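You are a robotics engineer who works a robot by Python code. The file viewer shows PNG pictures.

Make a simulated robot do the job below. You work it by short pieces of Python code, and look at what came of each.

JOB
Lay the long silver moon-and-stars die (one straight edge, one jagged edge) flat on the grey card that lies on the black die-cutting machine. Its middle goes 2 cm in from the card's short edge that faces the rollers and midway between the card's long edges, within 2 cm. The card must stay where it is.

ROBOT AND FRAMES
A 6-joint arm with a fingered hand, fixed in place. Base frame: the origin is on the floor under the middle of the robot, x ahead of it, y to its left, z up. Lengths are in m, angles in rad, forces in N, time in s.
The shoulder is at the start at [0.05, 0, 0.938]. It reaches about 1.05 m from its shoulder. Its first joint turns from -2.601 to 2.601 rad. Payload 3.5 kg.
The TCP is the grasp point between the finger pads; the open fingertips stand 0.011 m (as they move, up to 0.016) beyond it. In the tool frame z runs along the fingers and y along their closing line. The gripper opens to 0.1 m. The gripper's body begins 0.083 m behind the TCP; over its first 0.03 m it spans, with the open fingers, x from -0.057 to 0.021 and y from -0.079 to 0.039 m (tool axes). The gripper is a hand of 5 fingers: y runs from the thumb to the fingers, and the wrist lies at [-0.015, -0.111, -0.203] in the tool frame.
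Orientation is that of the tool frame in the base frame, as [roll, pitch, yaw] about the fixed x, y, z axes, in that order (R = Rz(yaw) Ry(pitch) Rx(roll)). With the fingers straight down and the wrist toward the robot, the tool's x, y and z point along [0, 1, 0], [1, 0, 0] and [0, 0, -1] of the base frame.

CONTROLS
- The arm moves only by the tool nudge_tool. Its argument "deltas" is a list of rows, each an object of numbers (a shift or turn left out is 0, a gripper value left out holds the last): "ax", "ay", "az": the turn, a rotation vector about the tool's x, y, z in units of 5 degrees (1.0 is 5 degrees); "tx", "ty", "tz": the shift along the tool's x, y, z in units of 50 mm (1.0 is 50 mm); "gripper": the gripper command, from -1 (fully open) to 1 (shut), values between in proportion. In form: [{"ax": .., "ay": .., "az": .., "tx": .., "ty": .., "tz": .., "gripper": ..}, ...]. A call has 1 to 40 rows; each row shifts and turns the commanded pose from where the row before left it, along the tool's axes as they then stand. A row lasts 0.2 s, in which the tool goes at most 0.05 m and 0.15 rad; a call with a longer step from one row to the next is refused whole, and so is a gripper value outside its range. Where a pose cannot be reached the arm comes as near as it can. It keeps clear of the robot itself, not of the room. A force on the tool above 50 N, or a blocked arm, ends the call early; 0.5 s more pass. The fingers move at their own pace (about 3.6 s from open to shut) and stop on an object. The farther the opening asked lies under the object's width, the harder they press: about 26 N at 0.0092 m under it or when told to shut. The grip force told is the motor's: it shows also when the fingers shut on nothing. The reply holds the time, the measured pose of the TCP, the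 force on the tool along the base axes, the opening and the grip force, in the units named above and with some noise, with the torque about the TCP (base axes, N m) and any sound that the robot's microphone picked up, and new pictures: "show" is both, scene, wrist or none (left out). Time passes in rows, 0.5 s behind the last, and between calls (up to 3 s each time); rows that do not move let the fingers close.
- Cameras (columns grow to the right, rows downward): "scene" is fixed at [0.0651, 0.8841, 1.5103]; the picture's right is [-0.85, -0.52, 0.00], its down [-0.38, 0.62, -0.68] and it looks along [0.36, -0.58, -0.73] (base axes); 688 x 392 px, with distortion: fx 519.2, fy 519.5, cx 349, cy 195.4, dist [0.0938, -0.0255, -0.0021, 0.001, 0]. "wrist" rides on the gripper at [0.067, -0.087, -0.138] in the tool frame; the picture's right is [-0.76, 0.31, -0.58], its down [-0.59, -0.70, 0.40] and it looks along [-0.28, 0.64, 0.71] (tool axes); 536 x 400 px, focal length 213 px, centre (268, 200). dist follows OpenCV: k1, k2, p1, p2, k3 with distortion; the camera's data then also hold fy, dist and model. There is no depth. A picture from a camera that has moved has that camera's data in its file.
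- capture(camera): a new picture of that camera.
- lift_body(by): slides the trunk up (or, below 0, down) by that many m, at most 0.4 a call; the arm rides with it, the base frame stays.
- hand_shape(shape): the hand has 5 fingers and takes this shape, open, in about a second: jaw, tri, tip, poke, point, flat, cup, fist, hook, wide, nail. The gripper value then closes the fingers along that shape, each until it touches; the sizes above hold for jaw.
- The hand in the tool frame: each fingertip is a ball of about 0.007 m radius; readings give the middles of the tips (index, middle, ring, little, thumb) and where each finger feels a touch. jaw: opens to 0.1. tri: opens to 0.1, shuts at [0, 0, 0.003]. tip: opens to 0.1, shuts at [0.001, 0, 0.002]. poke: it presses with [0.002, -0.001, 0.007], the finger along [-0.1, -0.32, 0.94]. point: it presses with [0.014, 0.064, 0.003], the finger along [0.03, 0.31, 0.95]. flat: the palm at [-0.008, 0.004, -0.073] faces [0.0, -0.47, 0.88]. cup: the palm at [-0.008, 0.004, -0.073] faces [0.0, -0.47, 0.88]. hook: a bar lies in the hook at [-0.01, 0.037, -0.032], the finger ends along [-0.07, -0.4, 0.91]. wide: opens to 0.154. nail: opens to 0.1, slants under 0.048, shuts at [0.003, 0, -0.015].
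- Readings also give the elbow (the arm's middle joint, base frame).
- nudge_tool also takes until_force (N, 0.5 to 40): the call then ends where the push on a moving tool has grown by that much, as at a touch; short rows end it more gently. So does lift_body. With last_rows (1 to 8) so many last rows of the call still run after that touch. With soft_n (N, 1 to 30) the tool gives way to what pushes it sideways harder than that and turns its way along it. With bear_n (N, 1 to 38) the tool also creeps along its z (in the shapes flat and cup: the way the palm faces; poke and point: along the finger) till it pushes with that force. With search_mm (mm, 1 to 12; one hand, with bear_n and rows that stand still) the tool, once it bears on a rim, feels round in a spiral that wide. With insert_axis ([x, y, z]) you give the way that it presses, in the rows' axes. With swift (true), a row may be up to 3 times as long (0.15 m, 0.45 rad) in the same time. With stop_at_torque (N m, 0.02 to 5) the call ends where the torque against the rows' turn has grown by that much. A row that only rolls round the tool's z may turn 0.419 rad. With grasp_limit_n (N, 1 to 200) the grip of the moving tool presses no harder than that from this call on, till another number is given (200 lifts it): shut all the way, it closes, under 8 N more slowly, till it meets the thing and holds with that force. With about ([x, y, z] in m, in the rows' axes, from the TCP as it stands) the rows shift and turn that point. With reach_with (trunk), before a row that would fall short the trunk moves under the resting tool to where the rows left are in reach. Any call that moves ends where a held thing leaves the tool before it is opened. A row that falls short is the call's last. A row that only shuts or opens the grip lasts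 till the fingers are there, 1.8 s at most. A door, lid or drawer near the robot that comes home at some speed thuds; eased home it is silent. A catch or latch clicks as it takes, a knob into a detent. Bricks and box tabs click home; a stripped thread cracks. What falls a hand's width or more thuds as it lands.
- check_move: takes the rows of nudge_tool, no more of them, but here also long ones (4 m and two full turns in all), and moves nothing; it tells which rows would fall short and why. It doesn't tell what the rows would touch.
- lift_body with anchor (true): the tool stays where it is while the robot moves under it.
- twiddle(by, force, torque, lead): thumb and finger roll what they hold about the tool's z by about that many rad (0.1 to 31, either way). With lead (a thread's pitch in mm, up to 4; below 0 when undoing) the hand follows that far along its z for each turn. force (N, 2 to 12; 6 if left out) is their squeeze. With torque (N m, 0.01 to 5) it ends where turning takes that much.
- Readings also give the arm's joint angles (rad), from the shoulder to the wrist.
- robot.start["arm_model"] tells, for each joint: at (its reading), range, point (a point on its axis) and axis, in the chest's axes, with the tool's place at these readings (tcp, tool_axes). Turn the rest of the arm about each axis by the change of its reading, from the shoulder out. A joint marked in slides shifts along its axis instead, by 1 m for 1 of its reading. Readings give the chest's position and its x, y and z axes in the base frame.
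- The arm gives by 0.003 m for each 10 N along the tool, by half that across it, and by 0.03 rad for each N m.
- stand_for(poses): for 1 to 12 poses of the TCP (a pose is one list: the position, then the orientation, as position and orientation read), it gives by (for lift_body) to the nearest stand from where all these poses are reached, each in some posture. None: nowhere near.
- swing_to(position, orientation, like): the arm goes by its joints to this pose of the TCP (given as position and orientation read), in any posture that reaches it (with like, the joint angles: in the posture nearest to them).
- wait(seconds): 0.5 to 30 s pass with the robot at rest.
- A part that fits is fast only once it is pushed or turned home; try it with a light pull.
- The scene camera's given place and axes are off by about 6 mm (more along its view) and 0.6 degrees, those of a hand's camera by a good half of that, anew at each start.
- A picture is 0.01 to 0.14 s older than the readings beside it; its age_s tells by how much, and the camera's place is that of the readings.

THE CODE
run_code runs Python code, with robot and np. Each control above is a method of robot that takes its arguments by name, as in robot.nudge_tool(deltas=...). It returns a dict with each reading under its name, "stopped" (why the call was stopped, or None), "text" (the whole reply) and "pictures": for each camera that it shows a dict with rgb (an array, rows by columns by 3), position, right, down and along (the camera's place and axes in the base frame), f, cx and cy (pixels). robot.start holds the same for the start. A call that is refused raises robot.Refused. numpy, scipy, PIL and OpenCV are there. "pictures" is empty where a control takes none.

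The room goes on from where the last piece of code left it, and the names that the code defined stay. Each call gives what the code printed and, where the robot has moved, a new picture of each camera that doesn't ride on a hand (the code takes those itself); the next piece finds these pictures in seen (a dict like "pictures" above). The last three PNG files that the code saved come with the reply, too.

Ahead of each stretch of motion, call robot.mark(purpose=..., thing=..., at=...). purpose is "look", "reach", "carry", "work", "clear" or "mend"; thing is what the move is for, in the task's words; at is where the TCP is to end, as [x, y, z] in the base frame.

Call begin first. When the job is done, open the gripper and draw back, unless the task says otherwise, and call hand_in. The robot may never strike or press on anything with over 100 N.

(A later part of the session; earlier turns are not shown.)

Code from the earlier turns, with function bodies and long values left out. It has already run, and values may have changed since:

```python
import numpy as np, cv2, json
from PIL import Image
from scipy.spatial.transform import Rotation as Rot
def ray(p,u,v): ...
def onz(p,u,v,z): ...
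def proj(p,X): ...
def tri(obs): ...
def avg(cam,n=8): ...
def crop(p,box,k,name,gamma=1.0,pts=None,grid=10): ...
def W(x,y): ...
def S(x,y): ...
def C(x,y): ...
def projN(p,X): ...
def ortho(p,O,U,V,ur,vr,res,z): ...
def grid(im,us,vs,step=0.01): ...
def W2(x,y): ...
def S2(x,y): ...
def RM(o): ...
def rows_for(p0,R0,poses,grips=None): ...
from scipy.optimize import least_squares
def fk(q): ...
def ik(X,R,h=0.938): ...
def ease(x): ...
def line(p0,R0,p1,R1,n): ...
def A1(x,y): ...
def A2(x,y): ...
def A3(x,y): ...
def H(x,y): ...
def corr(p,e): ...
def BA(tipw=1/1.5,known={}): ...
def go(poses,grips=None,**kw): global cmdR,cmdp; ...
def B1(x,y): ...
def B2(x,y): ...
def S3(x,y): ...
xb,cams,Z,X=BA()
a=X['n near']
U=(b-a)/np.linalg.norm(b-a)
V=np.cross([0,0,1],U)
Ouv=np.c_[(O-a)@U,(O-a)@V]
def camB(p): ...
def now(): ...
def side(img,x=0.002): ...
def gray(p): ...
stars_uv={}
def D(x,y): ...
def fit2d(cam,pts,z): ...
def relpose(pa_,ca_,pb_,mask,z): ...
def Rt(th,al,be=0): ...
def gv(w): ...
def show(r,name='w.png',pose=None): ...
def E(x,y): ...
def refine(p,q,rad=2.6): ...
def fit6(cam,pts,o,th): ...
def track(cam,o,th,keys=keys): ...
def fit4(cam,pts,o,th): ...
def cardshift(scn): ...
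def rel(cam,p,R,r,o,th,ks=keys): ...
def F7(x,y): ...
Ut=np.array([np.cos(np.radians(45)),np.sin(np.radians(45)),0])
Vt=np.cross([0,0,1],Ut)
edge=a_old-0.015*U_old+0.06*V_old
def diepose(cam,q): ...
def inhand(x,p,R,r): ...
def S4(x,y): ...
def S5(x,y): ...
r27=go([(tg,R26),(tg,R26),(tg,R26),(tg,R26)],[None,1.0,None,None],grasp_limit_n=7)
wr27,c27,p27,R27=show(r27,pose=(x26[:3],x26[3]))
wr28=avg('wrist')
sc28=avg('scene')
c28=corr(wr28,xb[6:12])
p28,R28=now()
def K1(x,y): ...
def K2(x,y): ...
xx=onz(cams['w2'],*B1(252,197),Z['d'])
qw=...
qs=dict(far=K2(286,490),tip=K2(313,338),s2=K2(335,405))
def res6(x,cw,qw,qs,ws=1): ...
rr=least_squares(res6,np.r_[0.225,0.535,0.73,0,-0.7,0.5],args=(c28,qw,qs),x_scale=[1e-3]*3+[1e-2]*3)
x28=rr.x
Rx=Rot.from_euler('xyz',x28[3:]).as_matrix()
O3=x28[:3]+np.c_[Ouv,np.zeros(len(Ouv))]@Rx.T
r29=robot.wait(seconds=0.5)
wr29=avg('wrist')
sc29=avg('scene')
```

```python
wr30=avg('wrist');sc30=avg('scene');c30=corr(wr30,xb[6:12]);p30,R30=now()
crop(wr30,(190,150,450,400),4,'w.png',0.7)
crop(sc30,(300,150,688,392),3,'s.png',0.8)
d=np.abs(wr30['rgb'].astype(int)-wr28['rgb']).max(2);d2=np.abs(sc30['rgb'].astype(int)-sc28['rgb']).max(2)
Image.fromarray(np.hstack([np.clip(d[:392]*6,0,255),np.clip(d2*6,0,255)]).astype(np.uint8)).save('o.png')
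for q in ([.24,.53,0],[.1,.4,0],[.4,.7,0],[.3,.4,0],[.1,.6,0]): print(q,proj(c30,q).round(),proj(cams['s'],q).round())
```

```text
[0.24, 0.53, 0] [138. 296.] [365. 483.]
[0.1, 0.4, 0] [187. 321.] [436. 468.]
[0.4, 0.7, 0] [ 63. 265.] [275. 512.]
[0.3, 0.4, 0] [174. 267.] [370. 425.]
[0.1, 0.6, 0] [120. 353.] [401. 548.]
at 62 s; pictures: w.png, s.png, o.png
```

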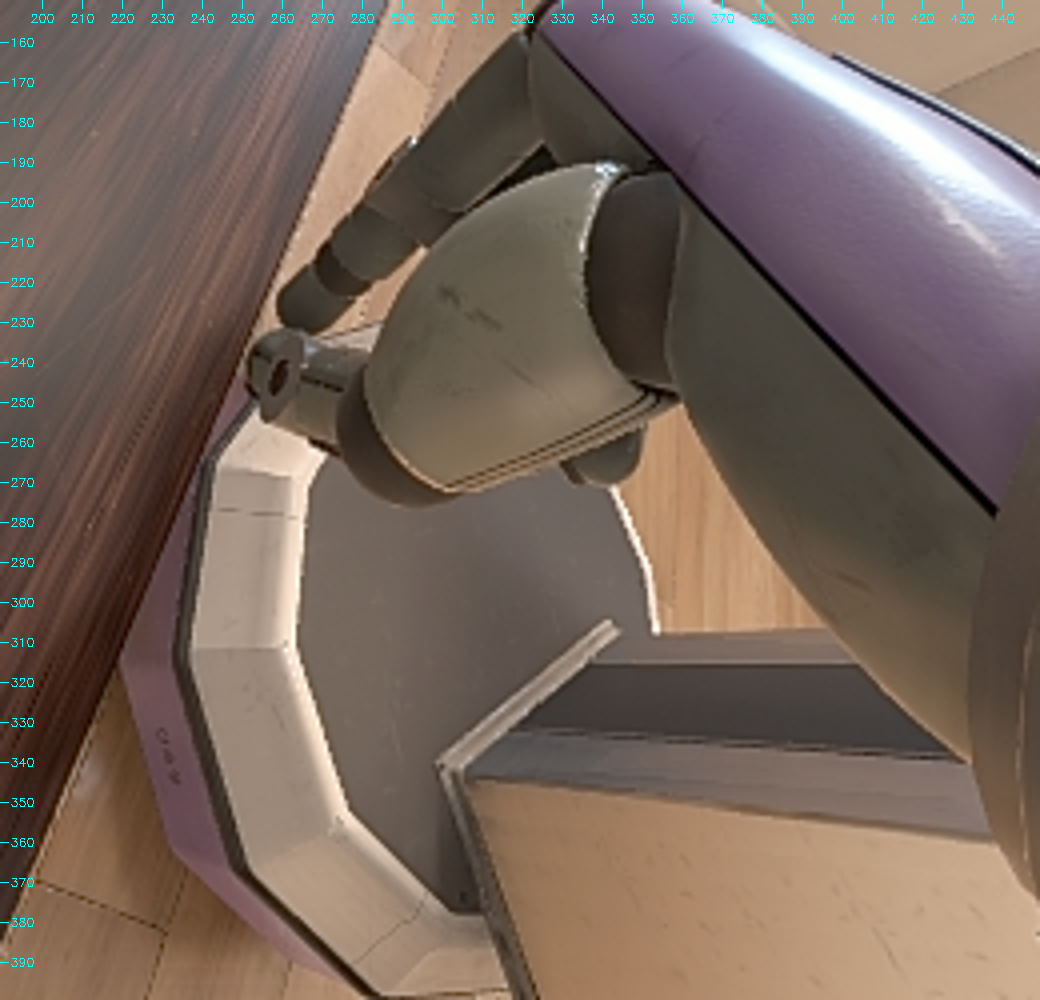

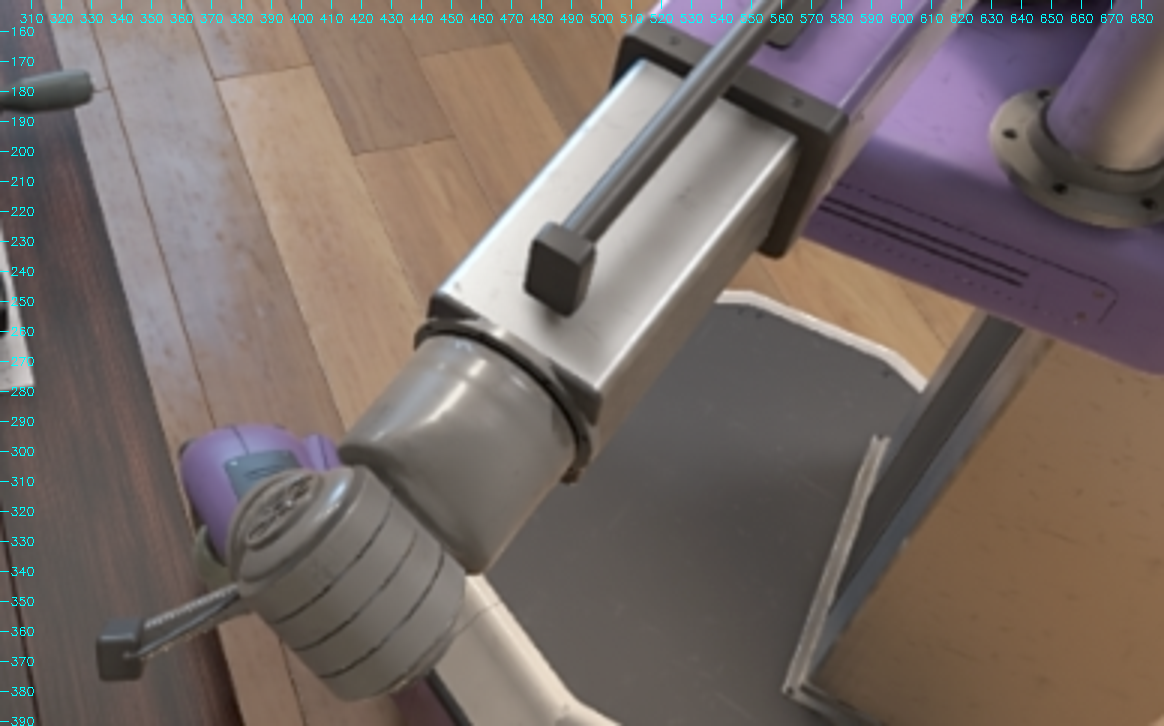

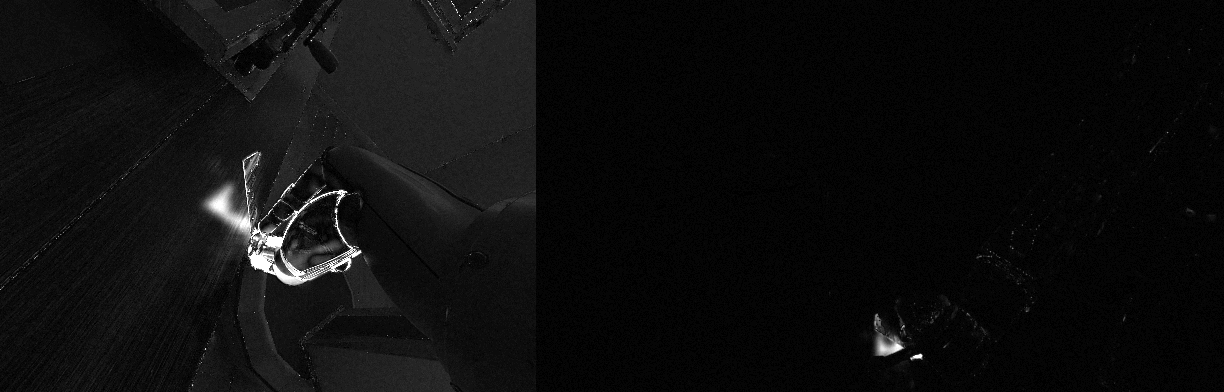

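```python
cmdp,cmdR=p30,R30
tg=np.array([0.07,0.53,0.72])
pa=[(p30-0.006*Ut,R30)]+line(p30-0.012*Ut,R30,tg,R30,7)
ck=robot.check_move(deltas=rows_for(cmdp,cmdR,pa))['text'];print(ck)
if ck.startswith('every row'):
    robot.mark(purpose='look',thing='long silver moon-and-stars die',at=[float(x) for x in tg])
    r31=go(pa,[None,gv(0.03)]+[None]*6)
    wr31=avg('wrist');c31=corr(wr31,xb[6:12]);p31,R31=now()
    Image.fromarray(wr31['rgb']).resize((536*2,400*2),Image.LANCZOS).save('wrist.png')
```

```text
every row is in reach
fingertips at the last pose, as now bent (base frame): [[0.078, 0.521, 0.717], [0.055, 0.53, 0.753], [0.041, 0.523, 0.762], [0.035, 0.516, 0.77], [0.066, 0.533, 0.717]]
t: 62.1
position: [0.2356, 0.5296, 0.7548]
orientation: [-3.14, 0.002, 0.762]
ft_force: [0.2, 0.2, -0.2]
wrist_torque: [0.0, 0.01, -0.01]
gripper_width: 0.011
finger_force: 0.0
shape: tip
fingertips: [[0.001, 0.0136, 0.0025], [-0.0094, -0.0107, -0.0326], [-0.0244, -0.017, -0.041], [-0.0332, -0.0165, -0.049], [0.0014, -0.0072, 0.0042]]
joint angles: [-1.405, 1.443, 0.0, 0.131, -0.518, -1.829, 2.178]
elbow: [0.1334, 0.4992, 0.9735]
joints allow a turn about the tool's z of: [0.349, -1.222]
trunk travel left (down, up): [-0.532, 0.178]
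chest position: [-0.0012, 0.0023, 1.0367]
chest axes: [[1.0, 0.0, 0.0003], [0.0, 1.0, -0.002], [-0.0003, 0.002, 1.0]]
stopped in row 1: the held thing left the tool; the commanded pose is now the measured one
at 65 s; pictures: scene, wrist.png
```

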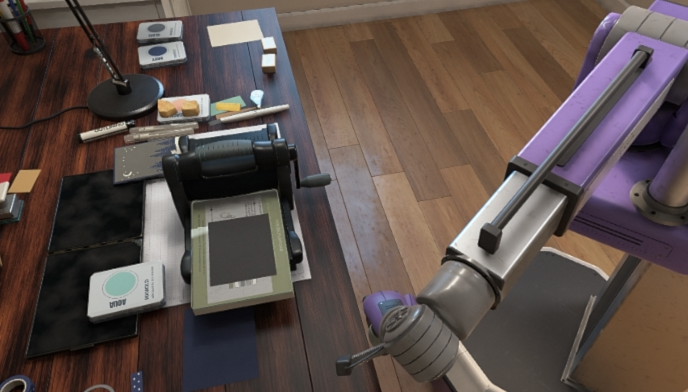

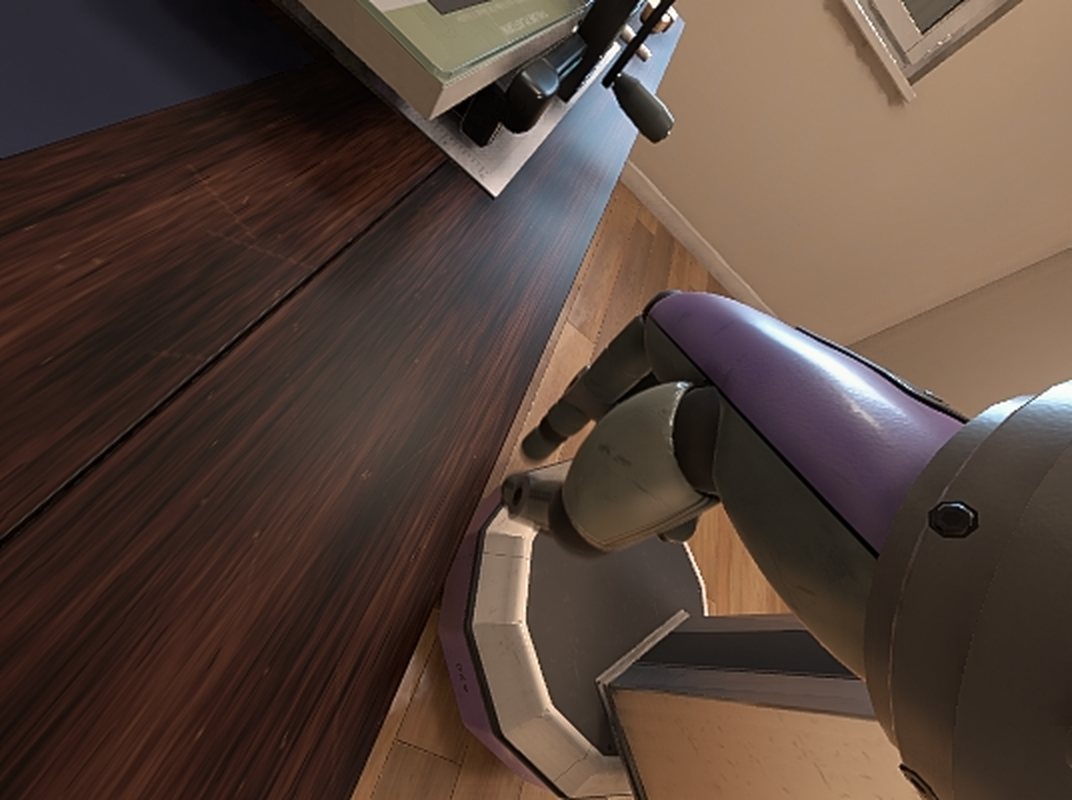

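```python
cmdp,cmdR=now()
pa=line(cmdp,cmdR,tg,R30,7)
r31=go(pa,[gv(0.03)]+[None]*6)
wr31=avg('wrist');c31=corr(wr31,xb[6:12]);p31,R31=now()
Image.fromarray(wr31['rgb']).resize((536*2,400*2),Image.LANCZOS).save('wrist.png')
```

```text
t: 69.4
position: [0.0716, 0.5304, 0.719]
orientation: [-3.14, 0.002, 0.762]
ft_force: [0.2, 0.0, -0.1]
wrist_torque: [-0.01, 0.0, 0.01]
gripper_width: 0.0261
finger_force: 0.1
shape: tip
fingertips: [[0.0006, 0.0218, 0.0033], [-0.0093, -0.0126, -0.0322], [-0.0244, -0.017, -0.041], [-0.0332, -0.0165, -0.049], [0.0, -0.023, 0.0028]]
joint angles: [-1.681, 1.382, 0.0, 0.134, -0.394, -1.895, 2.459]
elbow: [-0.0049, 0.5018, 0.9383]
joints allow a turn about the tool's z of: [0.349, -1.222]
trunk travel left (down, up): [-0.532, 0.178]
chest position: [-0.0015, 0.0023, 1.0367]
chest axes: [[1.0, 0.0, 0.0007], [0.0, 1.0, -0.0021], [-0.0007, 0.0021, 1.0]]
at 69 s; pictures: scene, wrist.png
```

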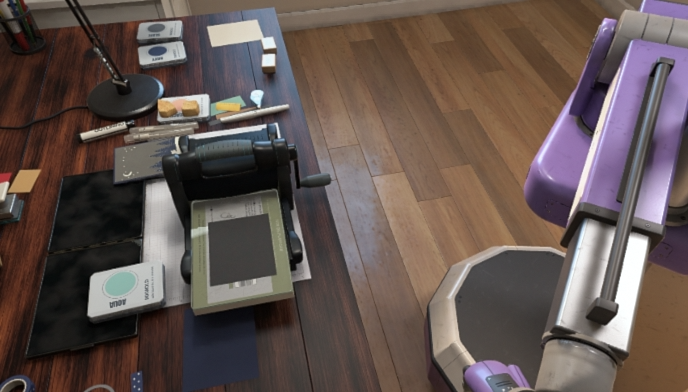

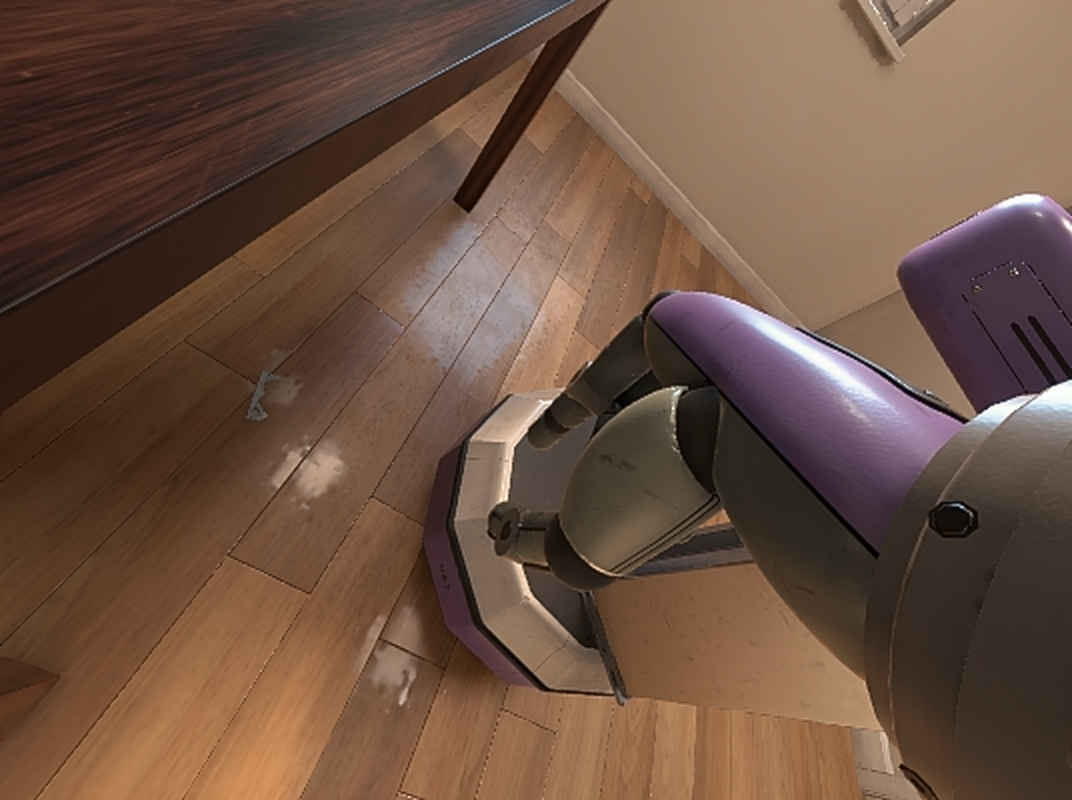

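```python
wr31=avg('wrist',16);c31=corr(wr31,xb[6:12])
m0=onz(c31,*H(260,395),0.001);print(m0,'depth',(m0-edge)@Ut)
ex,ey=np.array([1.,0,0]),np.array([0,1.,0])
i1,us,vs=ortho(c31,[0,0,0],ex,ey,(m0[0]-.09,m0[0]+.09),(m0[1]-.09,m0[1]+.09),.00025,0.001)
Image.fromarray(grid(np.clip(i1*1.6,0,255).astype(np.uint8),us,vs,.02)).save('o.png')
i1,us,vs=ortho(c31,[0,0,0],ex,ey,(-.4,1.2),(-.5,1.2),.002,0.0)
Image.fromarray(grid(i1,us,vs,.1)).save('w.png')
for yy in range(-180,180,30):
    R_=Rt(np.radians(yy),0);o_=Rot.from_matrix(R_).as_euler('xyz')
    print(yy,robot.stand_for(poses=[[float(m0[0]),float(m0[1]),-0.008,*map(float,o_)]])['text'],ik(np.r_[m0[:2],-0.008],R_,0.53))
```

```text
[0.41900785 0.50295657 0.001     ] depth 0.09680962101162145
-180 by: -0.5 (array([-0.797,  1.022,  0.   ,  0.164,  0.741, -0.67 , -1.285]), np.float64(0.0))
-150 by: -0.5 (array([-0.76 ,  1.063,  0.   ,  0.21 ,  0.747, -1.034, -1.721]), np.float64(0.0))
-120 by: -0.5 (array([-0.774,  1.1  ,  0.   ,  0.261,  0.634, -1.352, -2.066]), np.float64(0.0))
-90 by: None (array([-0.825,  1.127, -0.   ,  0.303,  0.456, -1.598, -2.415]), np.float64(0.0))
-60 by: None (array([-0.897,  1.141, -0.   ,  0.326,  0.223, -1.749,  3.486]), np.float64(0.0))
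-30 by: None (array([-0.976,  1.141,  0.   ,  0.327, -0.045, -1.787,  3.076]), np.float64(0.0))
0 by: None (array([-1.049,  1.128, -0.   ,  0.305, -0.309, -1.702,  2.67 ]), np.float64(0.0))
30 by: -0.5 (array([-1.102,  1.102, -0.   ,  0.265, -0.531, -1.505,  2.295]), np.float64(0.0))
60 by: None (array([-1.12 ,  1.065, -0.   ,  0.214, -0.696, -1.216,  1.944]), np.float64(0.0))
90 by: None (array([-1.086,  1.025,  0.   ,  0.167, -0.782, -0.859,  1.564]), np.float64(0.0))
120 by: None (array([-1.   ,  0.995,  0.   ,  0.137, -0.631, -0.489,  0.963]), np.float64(0.0))
150 by: None (array([-0.887,  0.994, -0.   ,  0.136,  0.266, -0.367, -0.378]), np.float64(0.0))
at 69 s; pictures: scene, o.png, w.png
```

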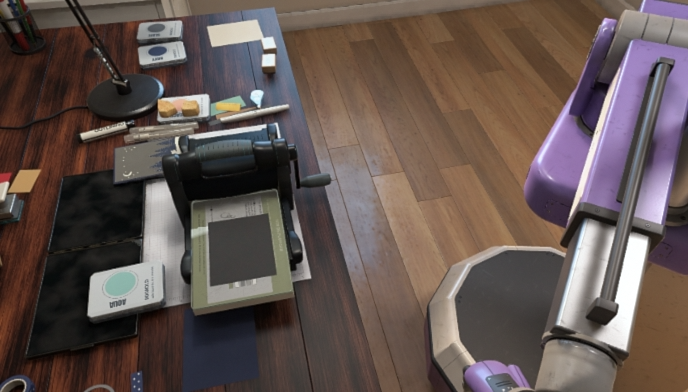

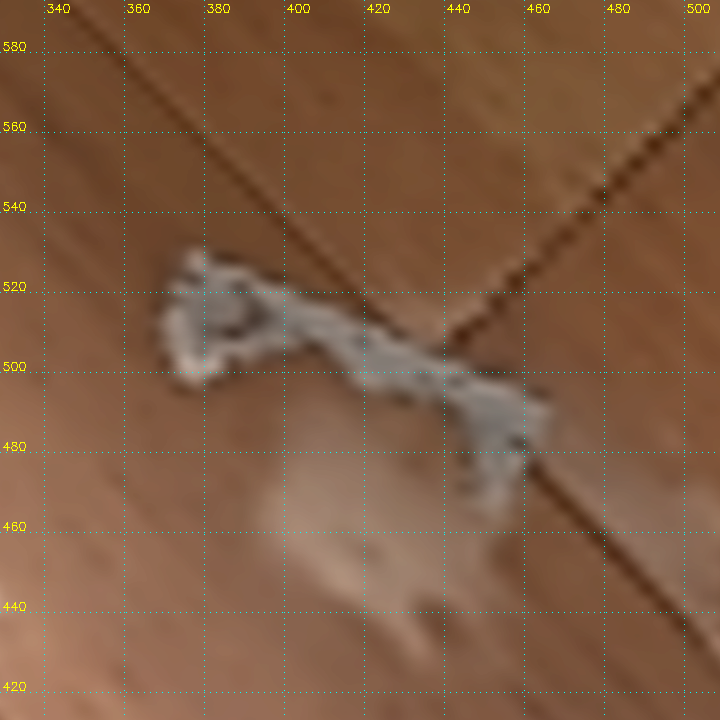

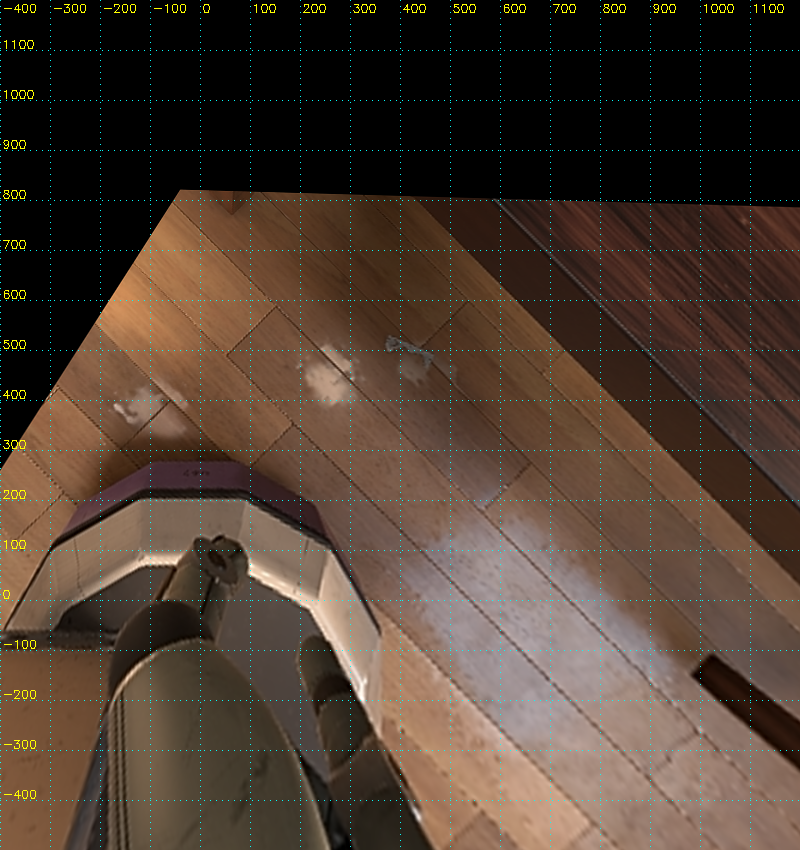

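```python
af=np.array([0.376,0.531,0.001]);thf=np.radians(-24);Uf=np.array([np.cos(thf),np.sin(thf),0]);Vf=np.cross([0,0,1],Uf)
gf=af+0.053*Uf-0.007*Vf
for yy in (156,-24,165,147):
  for z in (-0.009,0.05):
    R_=Rt(np.radians(yy),-0.05);o_=Rot.from_matrix(R_).as_euler('xyz')
    print(yy,z,robot.stand_for(poses=[[float(gf[0]),float(gf[1]),z,*map(float,o_)]])['text'],ik(np.r_[gf[:2],z],R_,0.507))
# the same path as seen from the present trunk height
dzb=0.53
for yy in (156,-24):
    R_=Rt(np.radians(yy),-0.05)
    pa=line(p31,R31,np.r_[gf[:2],0.05+dzb],R_,24)+[(np.r_[gf[:2],-0.012+dzb],R_)]
    print(yy,robot.check_move(deltas=rows_for(p31,R31,pa))['text'])
```

```text
156 -0.009 by: -0.5 (array([-0.857,  1.013,  0.   ,  0.124,  0.513, -0.386, -0.711]), np.float64(0.0))
156 0.05 by: -0.5 (array([-0.857,  1.1  , -0.   ,  0.095,  0.426, -0.464, -0.615]), np.float64(0.0))
-24 -0.009 by: None (array([-0.991,  1.164, -0.   ,  0.328, -0.109, -1.853,  2.988]), np.float64(0.0))
-24 0.05 by: None (array([-0.991,  1.233, -0.   ,  0.307, -0.111, -1.921,  2.98 ]), np.float64(0.0))
165 -0.009 by: -0.5 (array([-0.825,  1.021, -0.   ,  0.132,  0.69 , -0.485, -1.016]), np.float64(0.0))
165 0.05 by: -0.5 (array([-0.825,  1.108,  0.   ,  0.103,  0.599, -0.554, -0.911]), np.float64(0.0))
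147 -0.009 by: None (array([-0.893,  1.008, -0.   ,  0.119,  0.204, -0.322, -0.273]), np.float64(0.0))
147 0.05 by: -0.5 (array([-0.893,  1.096,  0.   ,  0.09 ,  0.162, -0.408, -0.228]), np.float64(0.0))
156 every row is in reach
fingertips at the last pose, as now bent (base frame): [[0.431, 0.521, 0.514], [0.425, 0.485, 0.548], [0.436, 0.474, 0.557], [0.445, 0.471, 0.565], [0.413, 0.48, 0.513]]
-24 every row is in reach
fingertips at the last pose, as now bent (base frame): [[0.413, 0.481, 0.514], [0.419, 0.517, 0.548], [0.407, 0.528, 0.557], [0.399, 0.532, 0.565], [0.431, 0.522, 0.513]]
at 69 s; pictures: scene
```

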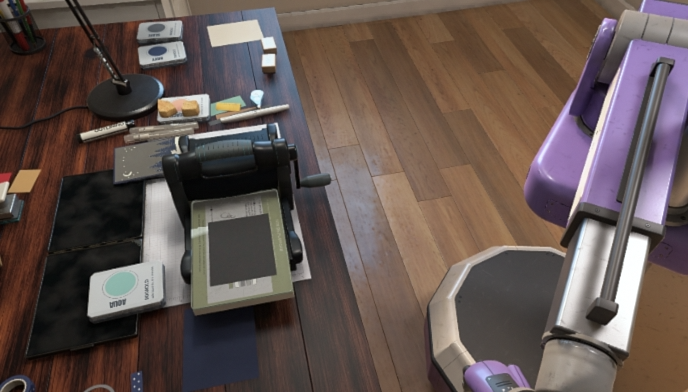

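```python
robot.mark(purpose='mend',thing='long silver moon-and-stars die',at=[float(gf[0]),float(gf[1]),0.0])
r=robot.lift_body(by=-0.4);print(r['text'])
if not r['stopped']:
    r=robot.lift_body(by=-0.125);print(r['text'])
if not r['stopped']:
    r=robot.hand_shape(shape='nail')
    cmdp,cmdR=np.array(r['position']),RM(r['orientation'])
    Rf=Rt(thf+np.pi,-0.05)
    pa=line(cmdp,cmdR,np.r_[gf[:2],0.03],Rf,21)
    ck=robot.check_move(deltas=rows_for(cmdp,cmdR,pa+[(np.r_[gf[:2],-0.012],Rf)]))['text'];print(ck)
    if ck.startswith('every row'):
        r32=go(pa,[gv(0.012)]+[None]*20,grasp_limit_n=10)
        wr32,c32,p32,R32=show(r32,pose=(af,thf));print(p32)
        Image.fromarray(wr32['rgb']).resize((536*2,400*2),Image.LANCZOS).save('wrist.png')
```

```text
t: 74.5
position: [0.0725, 0.5306, 0.3175]
orientation: [-3.14, 0.002, 0.762]
ft_force: [0.1, -0.8, 0.4]
wrist_torque: [0.0, 0.02, -0.01]
gripper_width: 0.0261
finger_force: 0.0
shape: tip
fingertips: [[0.0006, 0.0218, 0.0033], [-0.0093, -0.0126, -0.0322], [-0.0244, -0.017, -0.041], [-0.0332, -0.0165, -0.049], [0.0, -0.023, 0.0028]]
joint angles: [-1.679, 1.382, 0.0, 0.134, -0.394, -1.894, 2.459]
elbow: [-0.0019, 0.503, 0.5417]
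trunk travel left (down, up): [-0.132, 0.578]
chest position: [-0.0005, 0.0012, 0.6368]
chest axes: [[1.0, 0.0, 0.0007], [0.0, 1.0, -0.0021], [-0.0007, 0.0021, 1.0]]
t: 76.6
position: [0.0698, 0.5307, 0.1932]
orientation: [-3.14, 0.002, 0.762]
ft_force: [0.3, -0.1, 0.3]
wrist_torque: [0.03, -0.03, -0.03]
gripper_width: 0.0261
finger_force: 0.0
shape: tip
fingertips: [[0.0006, 0.0218, 0.0033], [-0.0093, -0.0126, -0.0322], [-0.0244, -0.017, -0.041], [-0.0332, -0.0165, -0.049], [0.0, -0.023, 0.0028]]
joint angles: [-1.681, 1.381, 0.0, 0.134, -0.394, -1.892, 2.461]
elbow: [-0.0043, 0.4989, 0.4183]
trunk travel left (down, up): [-0.007, 0.703]
chest position: [-0.0002, 0.0012, 0.5134]
chest axes: [[1.0, 0.0, 0.0007], [0.0, 1.0, -0.0021], [-0.0007, 0.0021, 1.0]]
every row is in reach
fingertips at the last pose, as now bent (base frame): [[0.444, 0.554, -0.01], [0.425, 0.487, 0.019], [0.437, 0.476, 0.028], [0.445, 0.473, 0.036], [0.4, 0.452, -0.018]]
t: 81.1
position: [0.3352, 0.5101, 0.0705]
orientation: [3.108, -0.003, 2.243]
ft_force: [0.3, 0.4, 0.9]
wrist_torque: [-0.02, -0.01, -0.03]
gripper_width: 0.0132
finger_force: 0.0
shape: nail
fingertips: [[0.0037, 0.0133, -0.0153], [-0.0093, -0.0126, -0.0322], [-0.0244, -0.017, -0.041], [-0.0332, -0.0165, -0.049], [0.0018, -0.014, -0.0168]]
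joint angles: [-1.126, 1.093, 0.0, 0.049, -0.564, -0.532, 0.862]
elbow: [0.2125, 0.3459, 0.3171]
out of reach, approached as far as the arm can: row 16 (row 16: the arm would meet the robot's body; short by 0.014 m and 0.07 rad)
joints allow a turn about the tool's z of: [2.443, -0.175]
trunk travel left (down, up): [-0.009, 0.701]
chest position: [0.0002, 0.001, 0.5133]
chest axes: [[1.0, -0.0002, 0.0001], [0.0002, 1.0, -0.0017], [-0.0001, 0.0017, 1.0]]
stops so far: 1
stopped in row 16: the arm was blocked (arm near the robot's body); the commanded pose is now the measured one
tips uv [array([-0.0262, -0.0232,  0.0871]), array([-0.0371, -0.0484,  0.0877])]
[0.3348673  0.50962578 0.07136229]
at 81 s; pictures: scene, w.png, wrist.png
```

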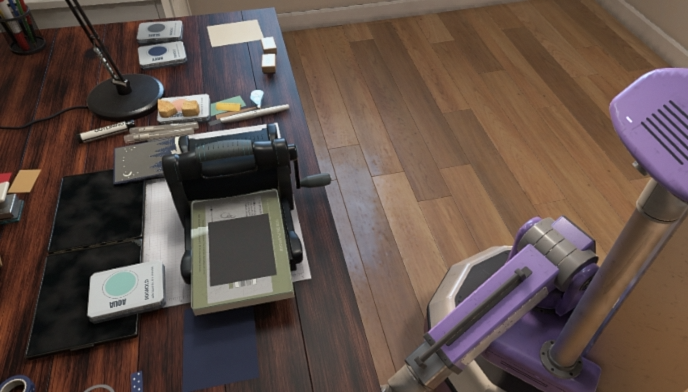

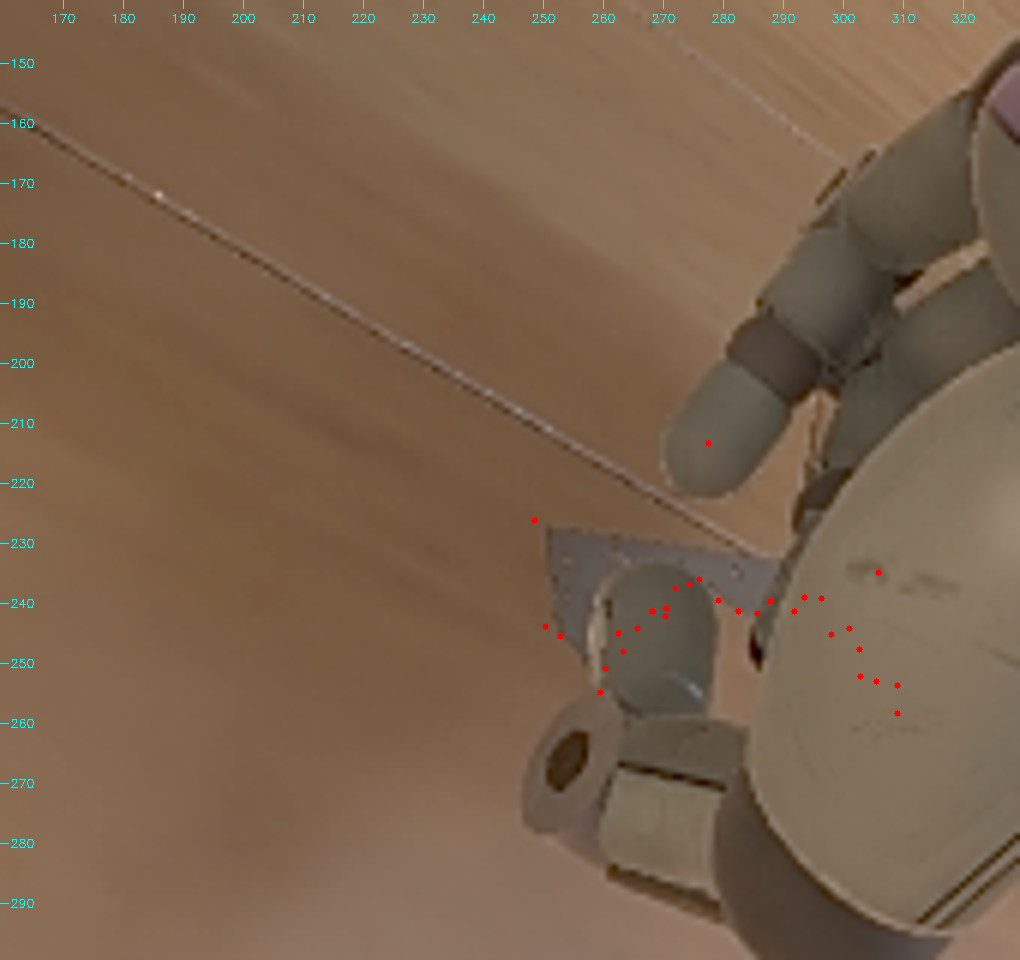

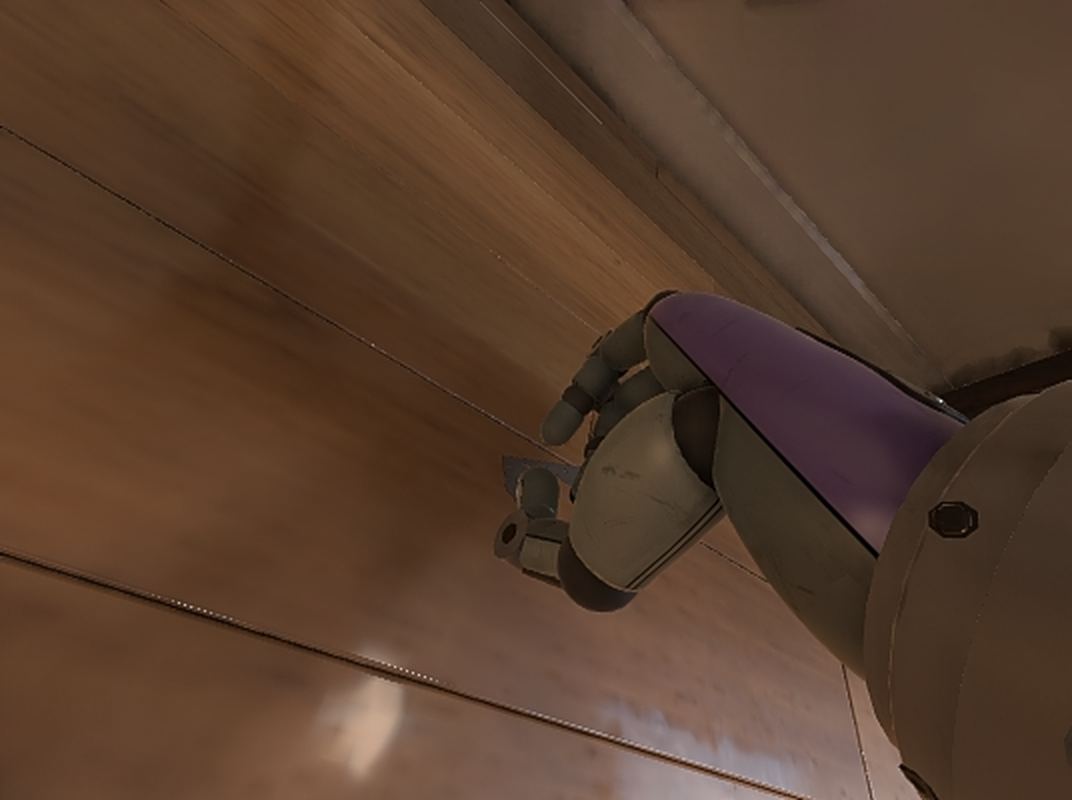

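```python
mid_=np.r_[gf[:2],0.075]
pa=line(p32,R32,mid_,Rf,8)
pa=[(q+[0,0,0.012*np.sin(np.pi*min(1,(i+1.5)/8))],Q) for i,(q,Q) in enumerate(pa)]+line(mid_,Rf,np.r_[gf[:2],0.012],Rf,6)
print([ik(q,Q,0.5133)[0][:2].tolist() for q,Q in pa])
print(robot.check_move(deltas=rows_for(p32,R32,pa+[(np.r_[gf[:2],z],Rf) for z in (-0.01,-0.02,-0.03,-0.04,-0.05,-0.06,-0.07)]))['text'])
```

```text
[[-1.114, 1.105], [-1.082, 1.113], [-1.037, 1.119], [-0.986, 1.125], [-0.937, 1.13], [-0.896, 1.132], [-0.868, 1.131], [-0.857, 1.13], [-0.857, 1.122], [-0.857, 1.104], [-0.857, 1.081], [-0.857, 1.058], [-0.857, 1.041], [-0.857, 1.034]]
would fall short: row 18, 19, 20, 21 (row 18: the arm would meet the robot's body; short by 0.01 m and 0.0 rad; no clear posture reaches the last pose from here; it does with the tool turned by [-0.244, 0.105, 0.0] rad about the base axes; with reach_with the robot looks for a place from which the rows are in reach)
fingertips at the last pose, as now bent (base frame): [[0.421, 0.518, -0.056], [0.423, 0.489, -0.04], [0.434, 0.478, -0.032], [0.442, 0.474, -0.023], [0.412, 0.492, -0.056]]
at 81 s; pictures: scene
```

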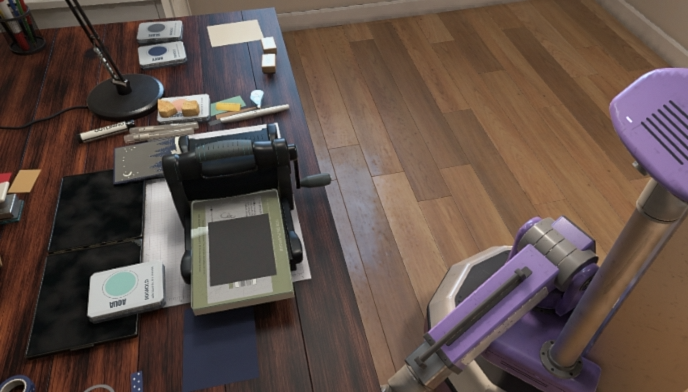

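```python
cmdp,cmdR=p32,R32
r33=go(pa)
wr33,c33,p33,R33=show(r33,pose=(af+0.002*Uf,thf));print(p33)
wr33=avg('wrist',20);c33=corr(wr33,xb[6:12])
def bcrop(p,box,k,name,pts=None):
    q=dict(p);im=p['rgb'].astype(float);x0,y0,x1,y1=box;lo,hi=np.percentile(im[y0:y1,x0:x1].reshape(-1,3),[1,99.5],axis=0)
    q['rgb']=np.clip((im-lo)/(hi-lo)*255,0,255).astype(np.uint8);crop(q,box,k,name,1.0,pts)
bcrop(wr33,(185,175,325,295),8,'w2.png')
```

```text
t: 84.9
position: [0.4203, 0.5058, 0.0115]
orientation: [3.094, 0.002, 2.721]
ft_force: [-0.3, 0.3, -0.5]
wrist_torque: [-0.02, -0.05, -0.02]
gripper_width: 0.0132
finger_force: 0.0
shape: nail
fingertips: [[0.0037, 0.0133, -0.0153], [-0.0093, -0.0126, -0.0322], [-0.0244, -0.017, -0.041], [-0.0332, -0.0165, -0.049], [0.0018, -0.014, -0.0168]]
joint angles: [-0.86, 1.033, 0.0, 0.115, 0.485, -0.4, -0.677]
elbow: [0.3281, 0.3236, 0.2604]
joints allow a turn about the tool's z of: [0.0, -2.793]
trunk travel left (down, up): [-0.009, 0.701]
chest position: [0.0003, 0.001, 0.5133]
chest axes: [[1.0, 0.0, -0.0002], [0.0, 1.0, -0.0017], [0.0002, 0.0017, 1.0]]
stops so far: 1
tips uv [array([0.0445, 0.0057, 0.0287]), array([ 0.0464, -0.0217,  0.0289])]
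[0.41908645 0.50432722 0.01279476]
at 85 s; pictures: scene, w.png, w2.png
```

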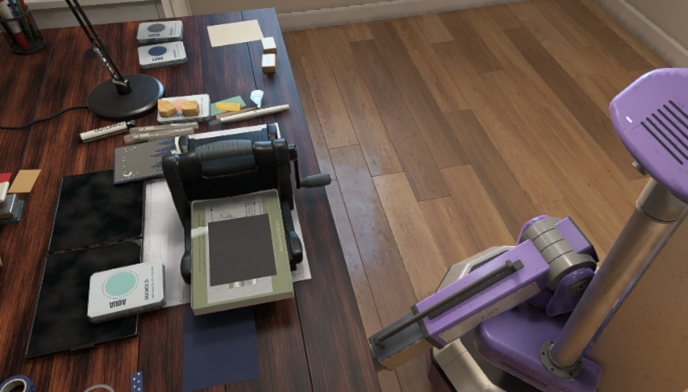

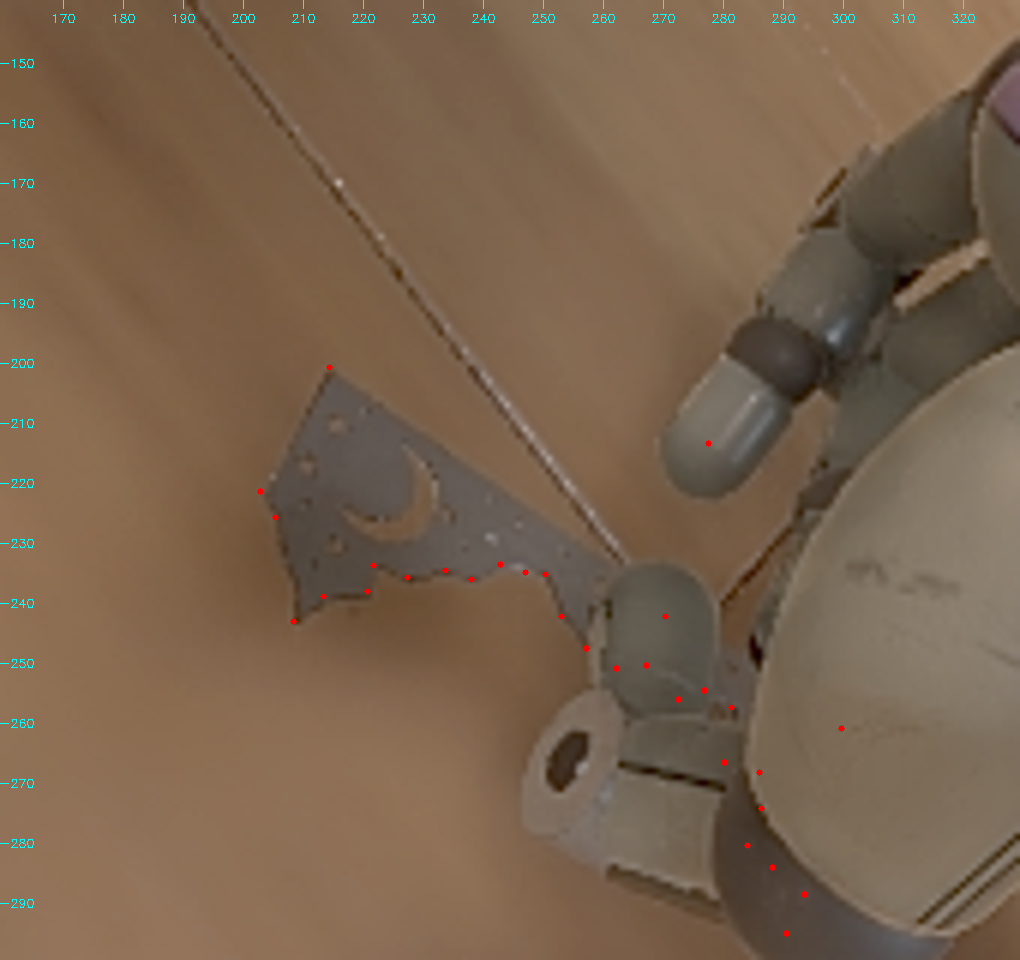

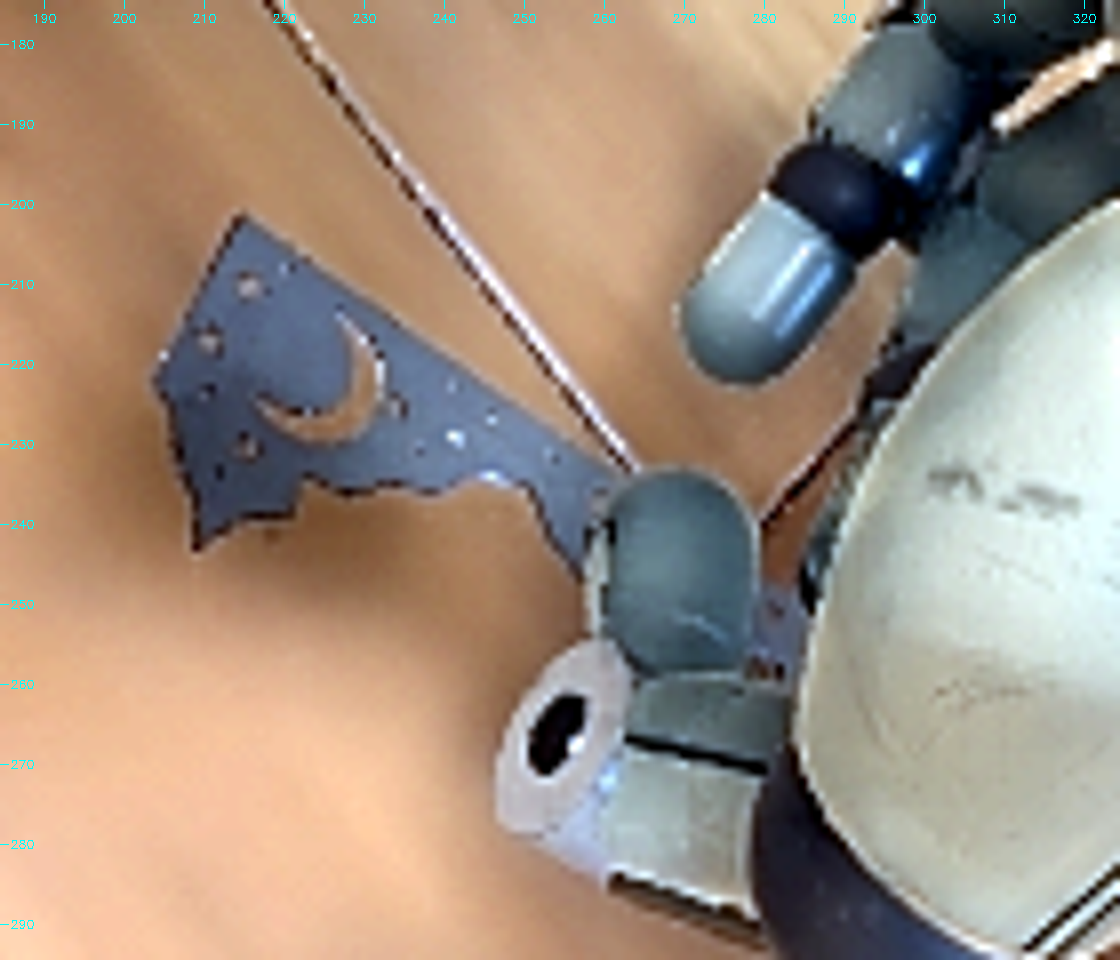

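```python
def L1(x,y): return (185+x/8-.5,175+y/8-.5)
for nm,q in dict(d5=(604,629),d6=(668,672),d7=(718,644),d8=(707,712),d9=(766,635),d10=(868,828),d11=(952,602),d12=(957,677),notch=(639,593),shn=(999,686)).items():
    xx=onz(cams['w2'],*B1(*q),Z['d']);stars_uv[nm]=np.array([(xx-a)@U,(xx-a)@V])
def floorpose(cam,q,p,R,r,z=0.001):
    o,th,e=fit2d(cam,q,z);x,e4=fit4(cam,q,o,th);x6,e6=fit6(cam,q,o,th)
    print('flat',o.round(4),round(np.degrees(th),2),round(e,5),'| z free',x.round(4),round(e4,2),'| 6dof',x6[:3].round(4),np.degrees(x6[3:]).round(1),round(e6,2))
    inhand(np.r_[o,th],p,R,r);return o,th
af,thf=floorpose(c33,dict(near=L1(243,213),peak=L1(196,552),s11=L1(250,287),s10=L1(210,340),s9=L1(247,447),s8=L1(397,407),d5=L1(554,456),d6=L1(491,420),d7=L1(457,438),d8=L1(452,386),d9=L1(421,451),d10=L1(288,267),notch=L1(530,484),shn=L1(152,380)),p33,R33,r33)
Uf=np.array([np.cos(thf),np.sin(thf),0]);Vf=np.cross([0,0,1],Uf)
Rf=Rt(thf+np.pi,-0.08,0.08)
cmid=np.array([0.0028,-0.0003,-0.0158])
Gf=np.r_[(af+0.0485*Uf-0.0075*Vf)[:2],0.0085]-Rf@cmid;print(Gf)
cmdp,cmdR=p33,R33
pa=line(cmdp,cmdR,Gf+[0,0,0.0045],Rf,5)
ck=robot.check_move(deltas=rows_for(cmdp,cmdR,pa+[(Gf-[0,0,.01],Rf)]))['text'];print(ck)
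if ck.startswith('every row'):
    r34=go(pa,[gv(0.006)]+[None]*4)
    wr34,c34,p34,R34=show(r34,pose=(af,thf));print(p34)
    bcrop(wr34,(185,175,325,295),8,'w2.png')
```

```text
flat [0.3781 0.53   0.001 ] -23.43 0.00068 | z free [ 0.3778  0.5296  0.0018 -0.4105] 0.57 | 6dof [0.3783 0.5301 0.0007] [  0.5  -1.  -23.9] 0.62
   tip 0 [44.2  5.3 27.7]
   tip 4 [ 45.8 -22.   27.9]
[ 0.42168161  0.50462206 -0.00739856]
every row is in reach
fingertips at the last pose, as now bent (base frame): [[0.425, 0.517, -0.003], [0.427, 0.487, 0.01], [0.439, 0.476, 0.018], [0.448, 0.472, 0.025], [0.416, 0.491, -0.005]]
t: 86.2
position: [0.424, 0.5062, -0.0041]
orientation: [3.059, -0.082, 2.733]
ft_force: [0.9, 0.6, -0.9]
wrist_torque: [0.03, -0.04, -0.01]
gripper_width: 0.0061
finger_force: 0.1
shape: nail
fingertips: [[0.0038, 0.0111, -0.015], [-0.0093, -0.0126, -0.0322], [-0.0247, -0.0169, -0.0399], [-0.0329, -0.0157, -0.0481], [0.0028, -0.0107, -0.0153]]
joint angles: [-0.82, 1.005, 0.0, 0.129, 0.75, -0.426, -0.913]
elbow: [0.3428, 0.3135, 0.2389]
joints allow a turn about the tool's z of: [0.175, -2.618]
trunk travel left (down, up): [-0.009, 0.701]
chest position: [0.0003, 0.0009, 0.5133]
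chest axes: [[1.0, 0.0, -0.0003], [0.0, 1.0, -0.0016], [0.0003, 0.0016, 1.0]]
stops so far: 1
tips uv [array([0.049 , 0.005 , 0.0128]), array([ 0.0499, -0.0167,  0.0112])]
[ 0.42349188  0.50507824 -0.00329575]
at 86 s; pictures: scene, w.png, w2.png
```

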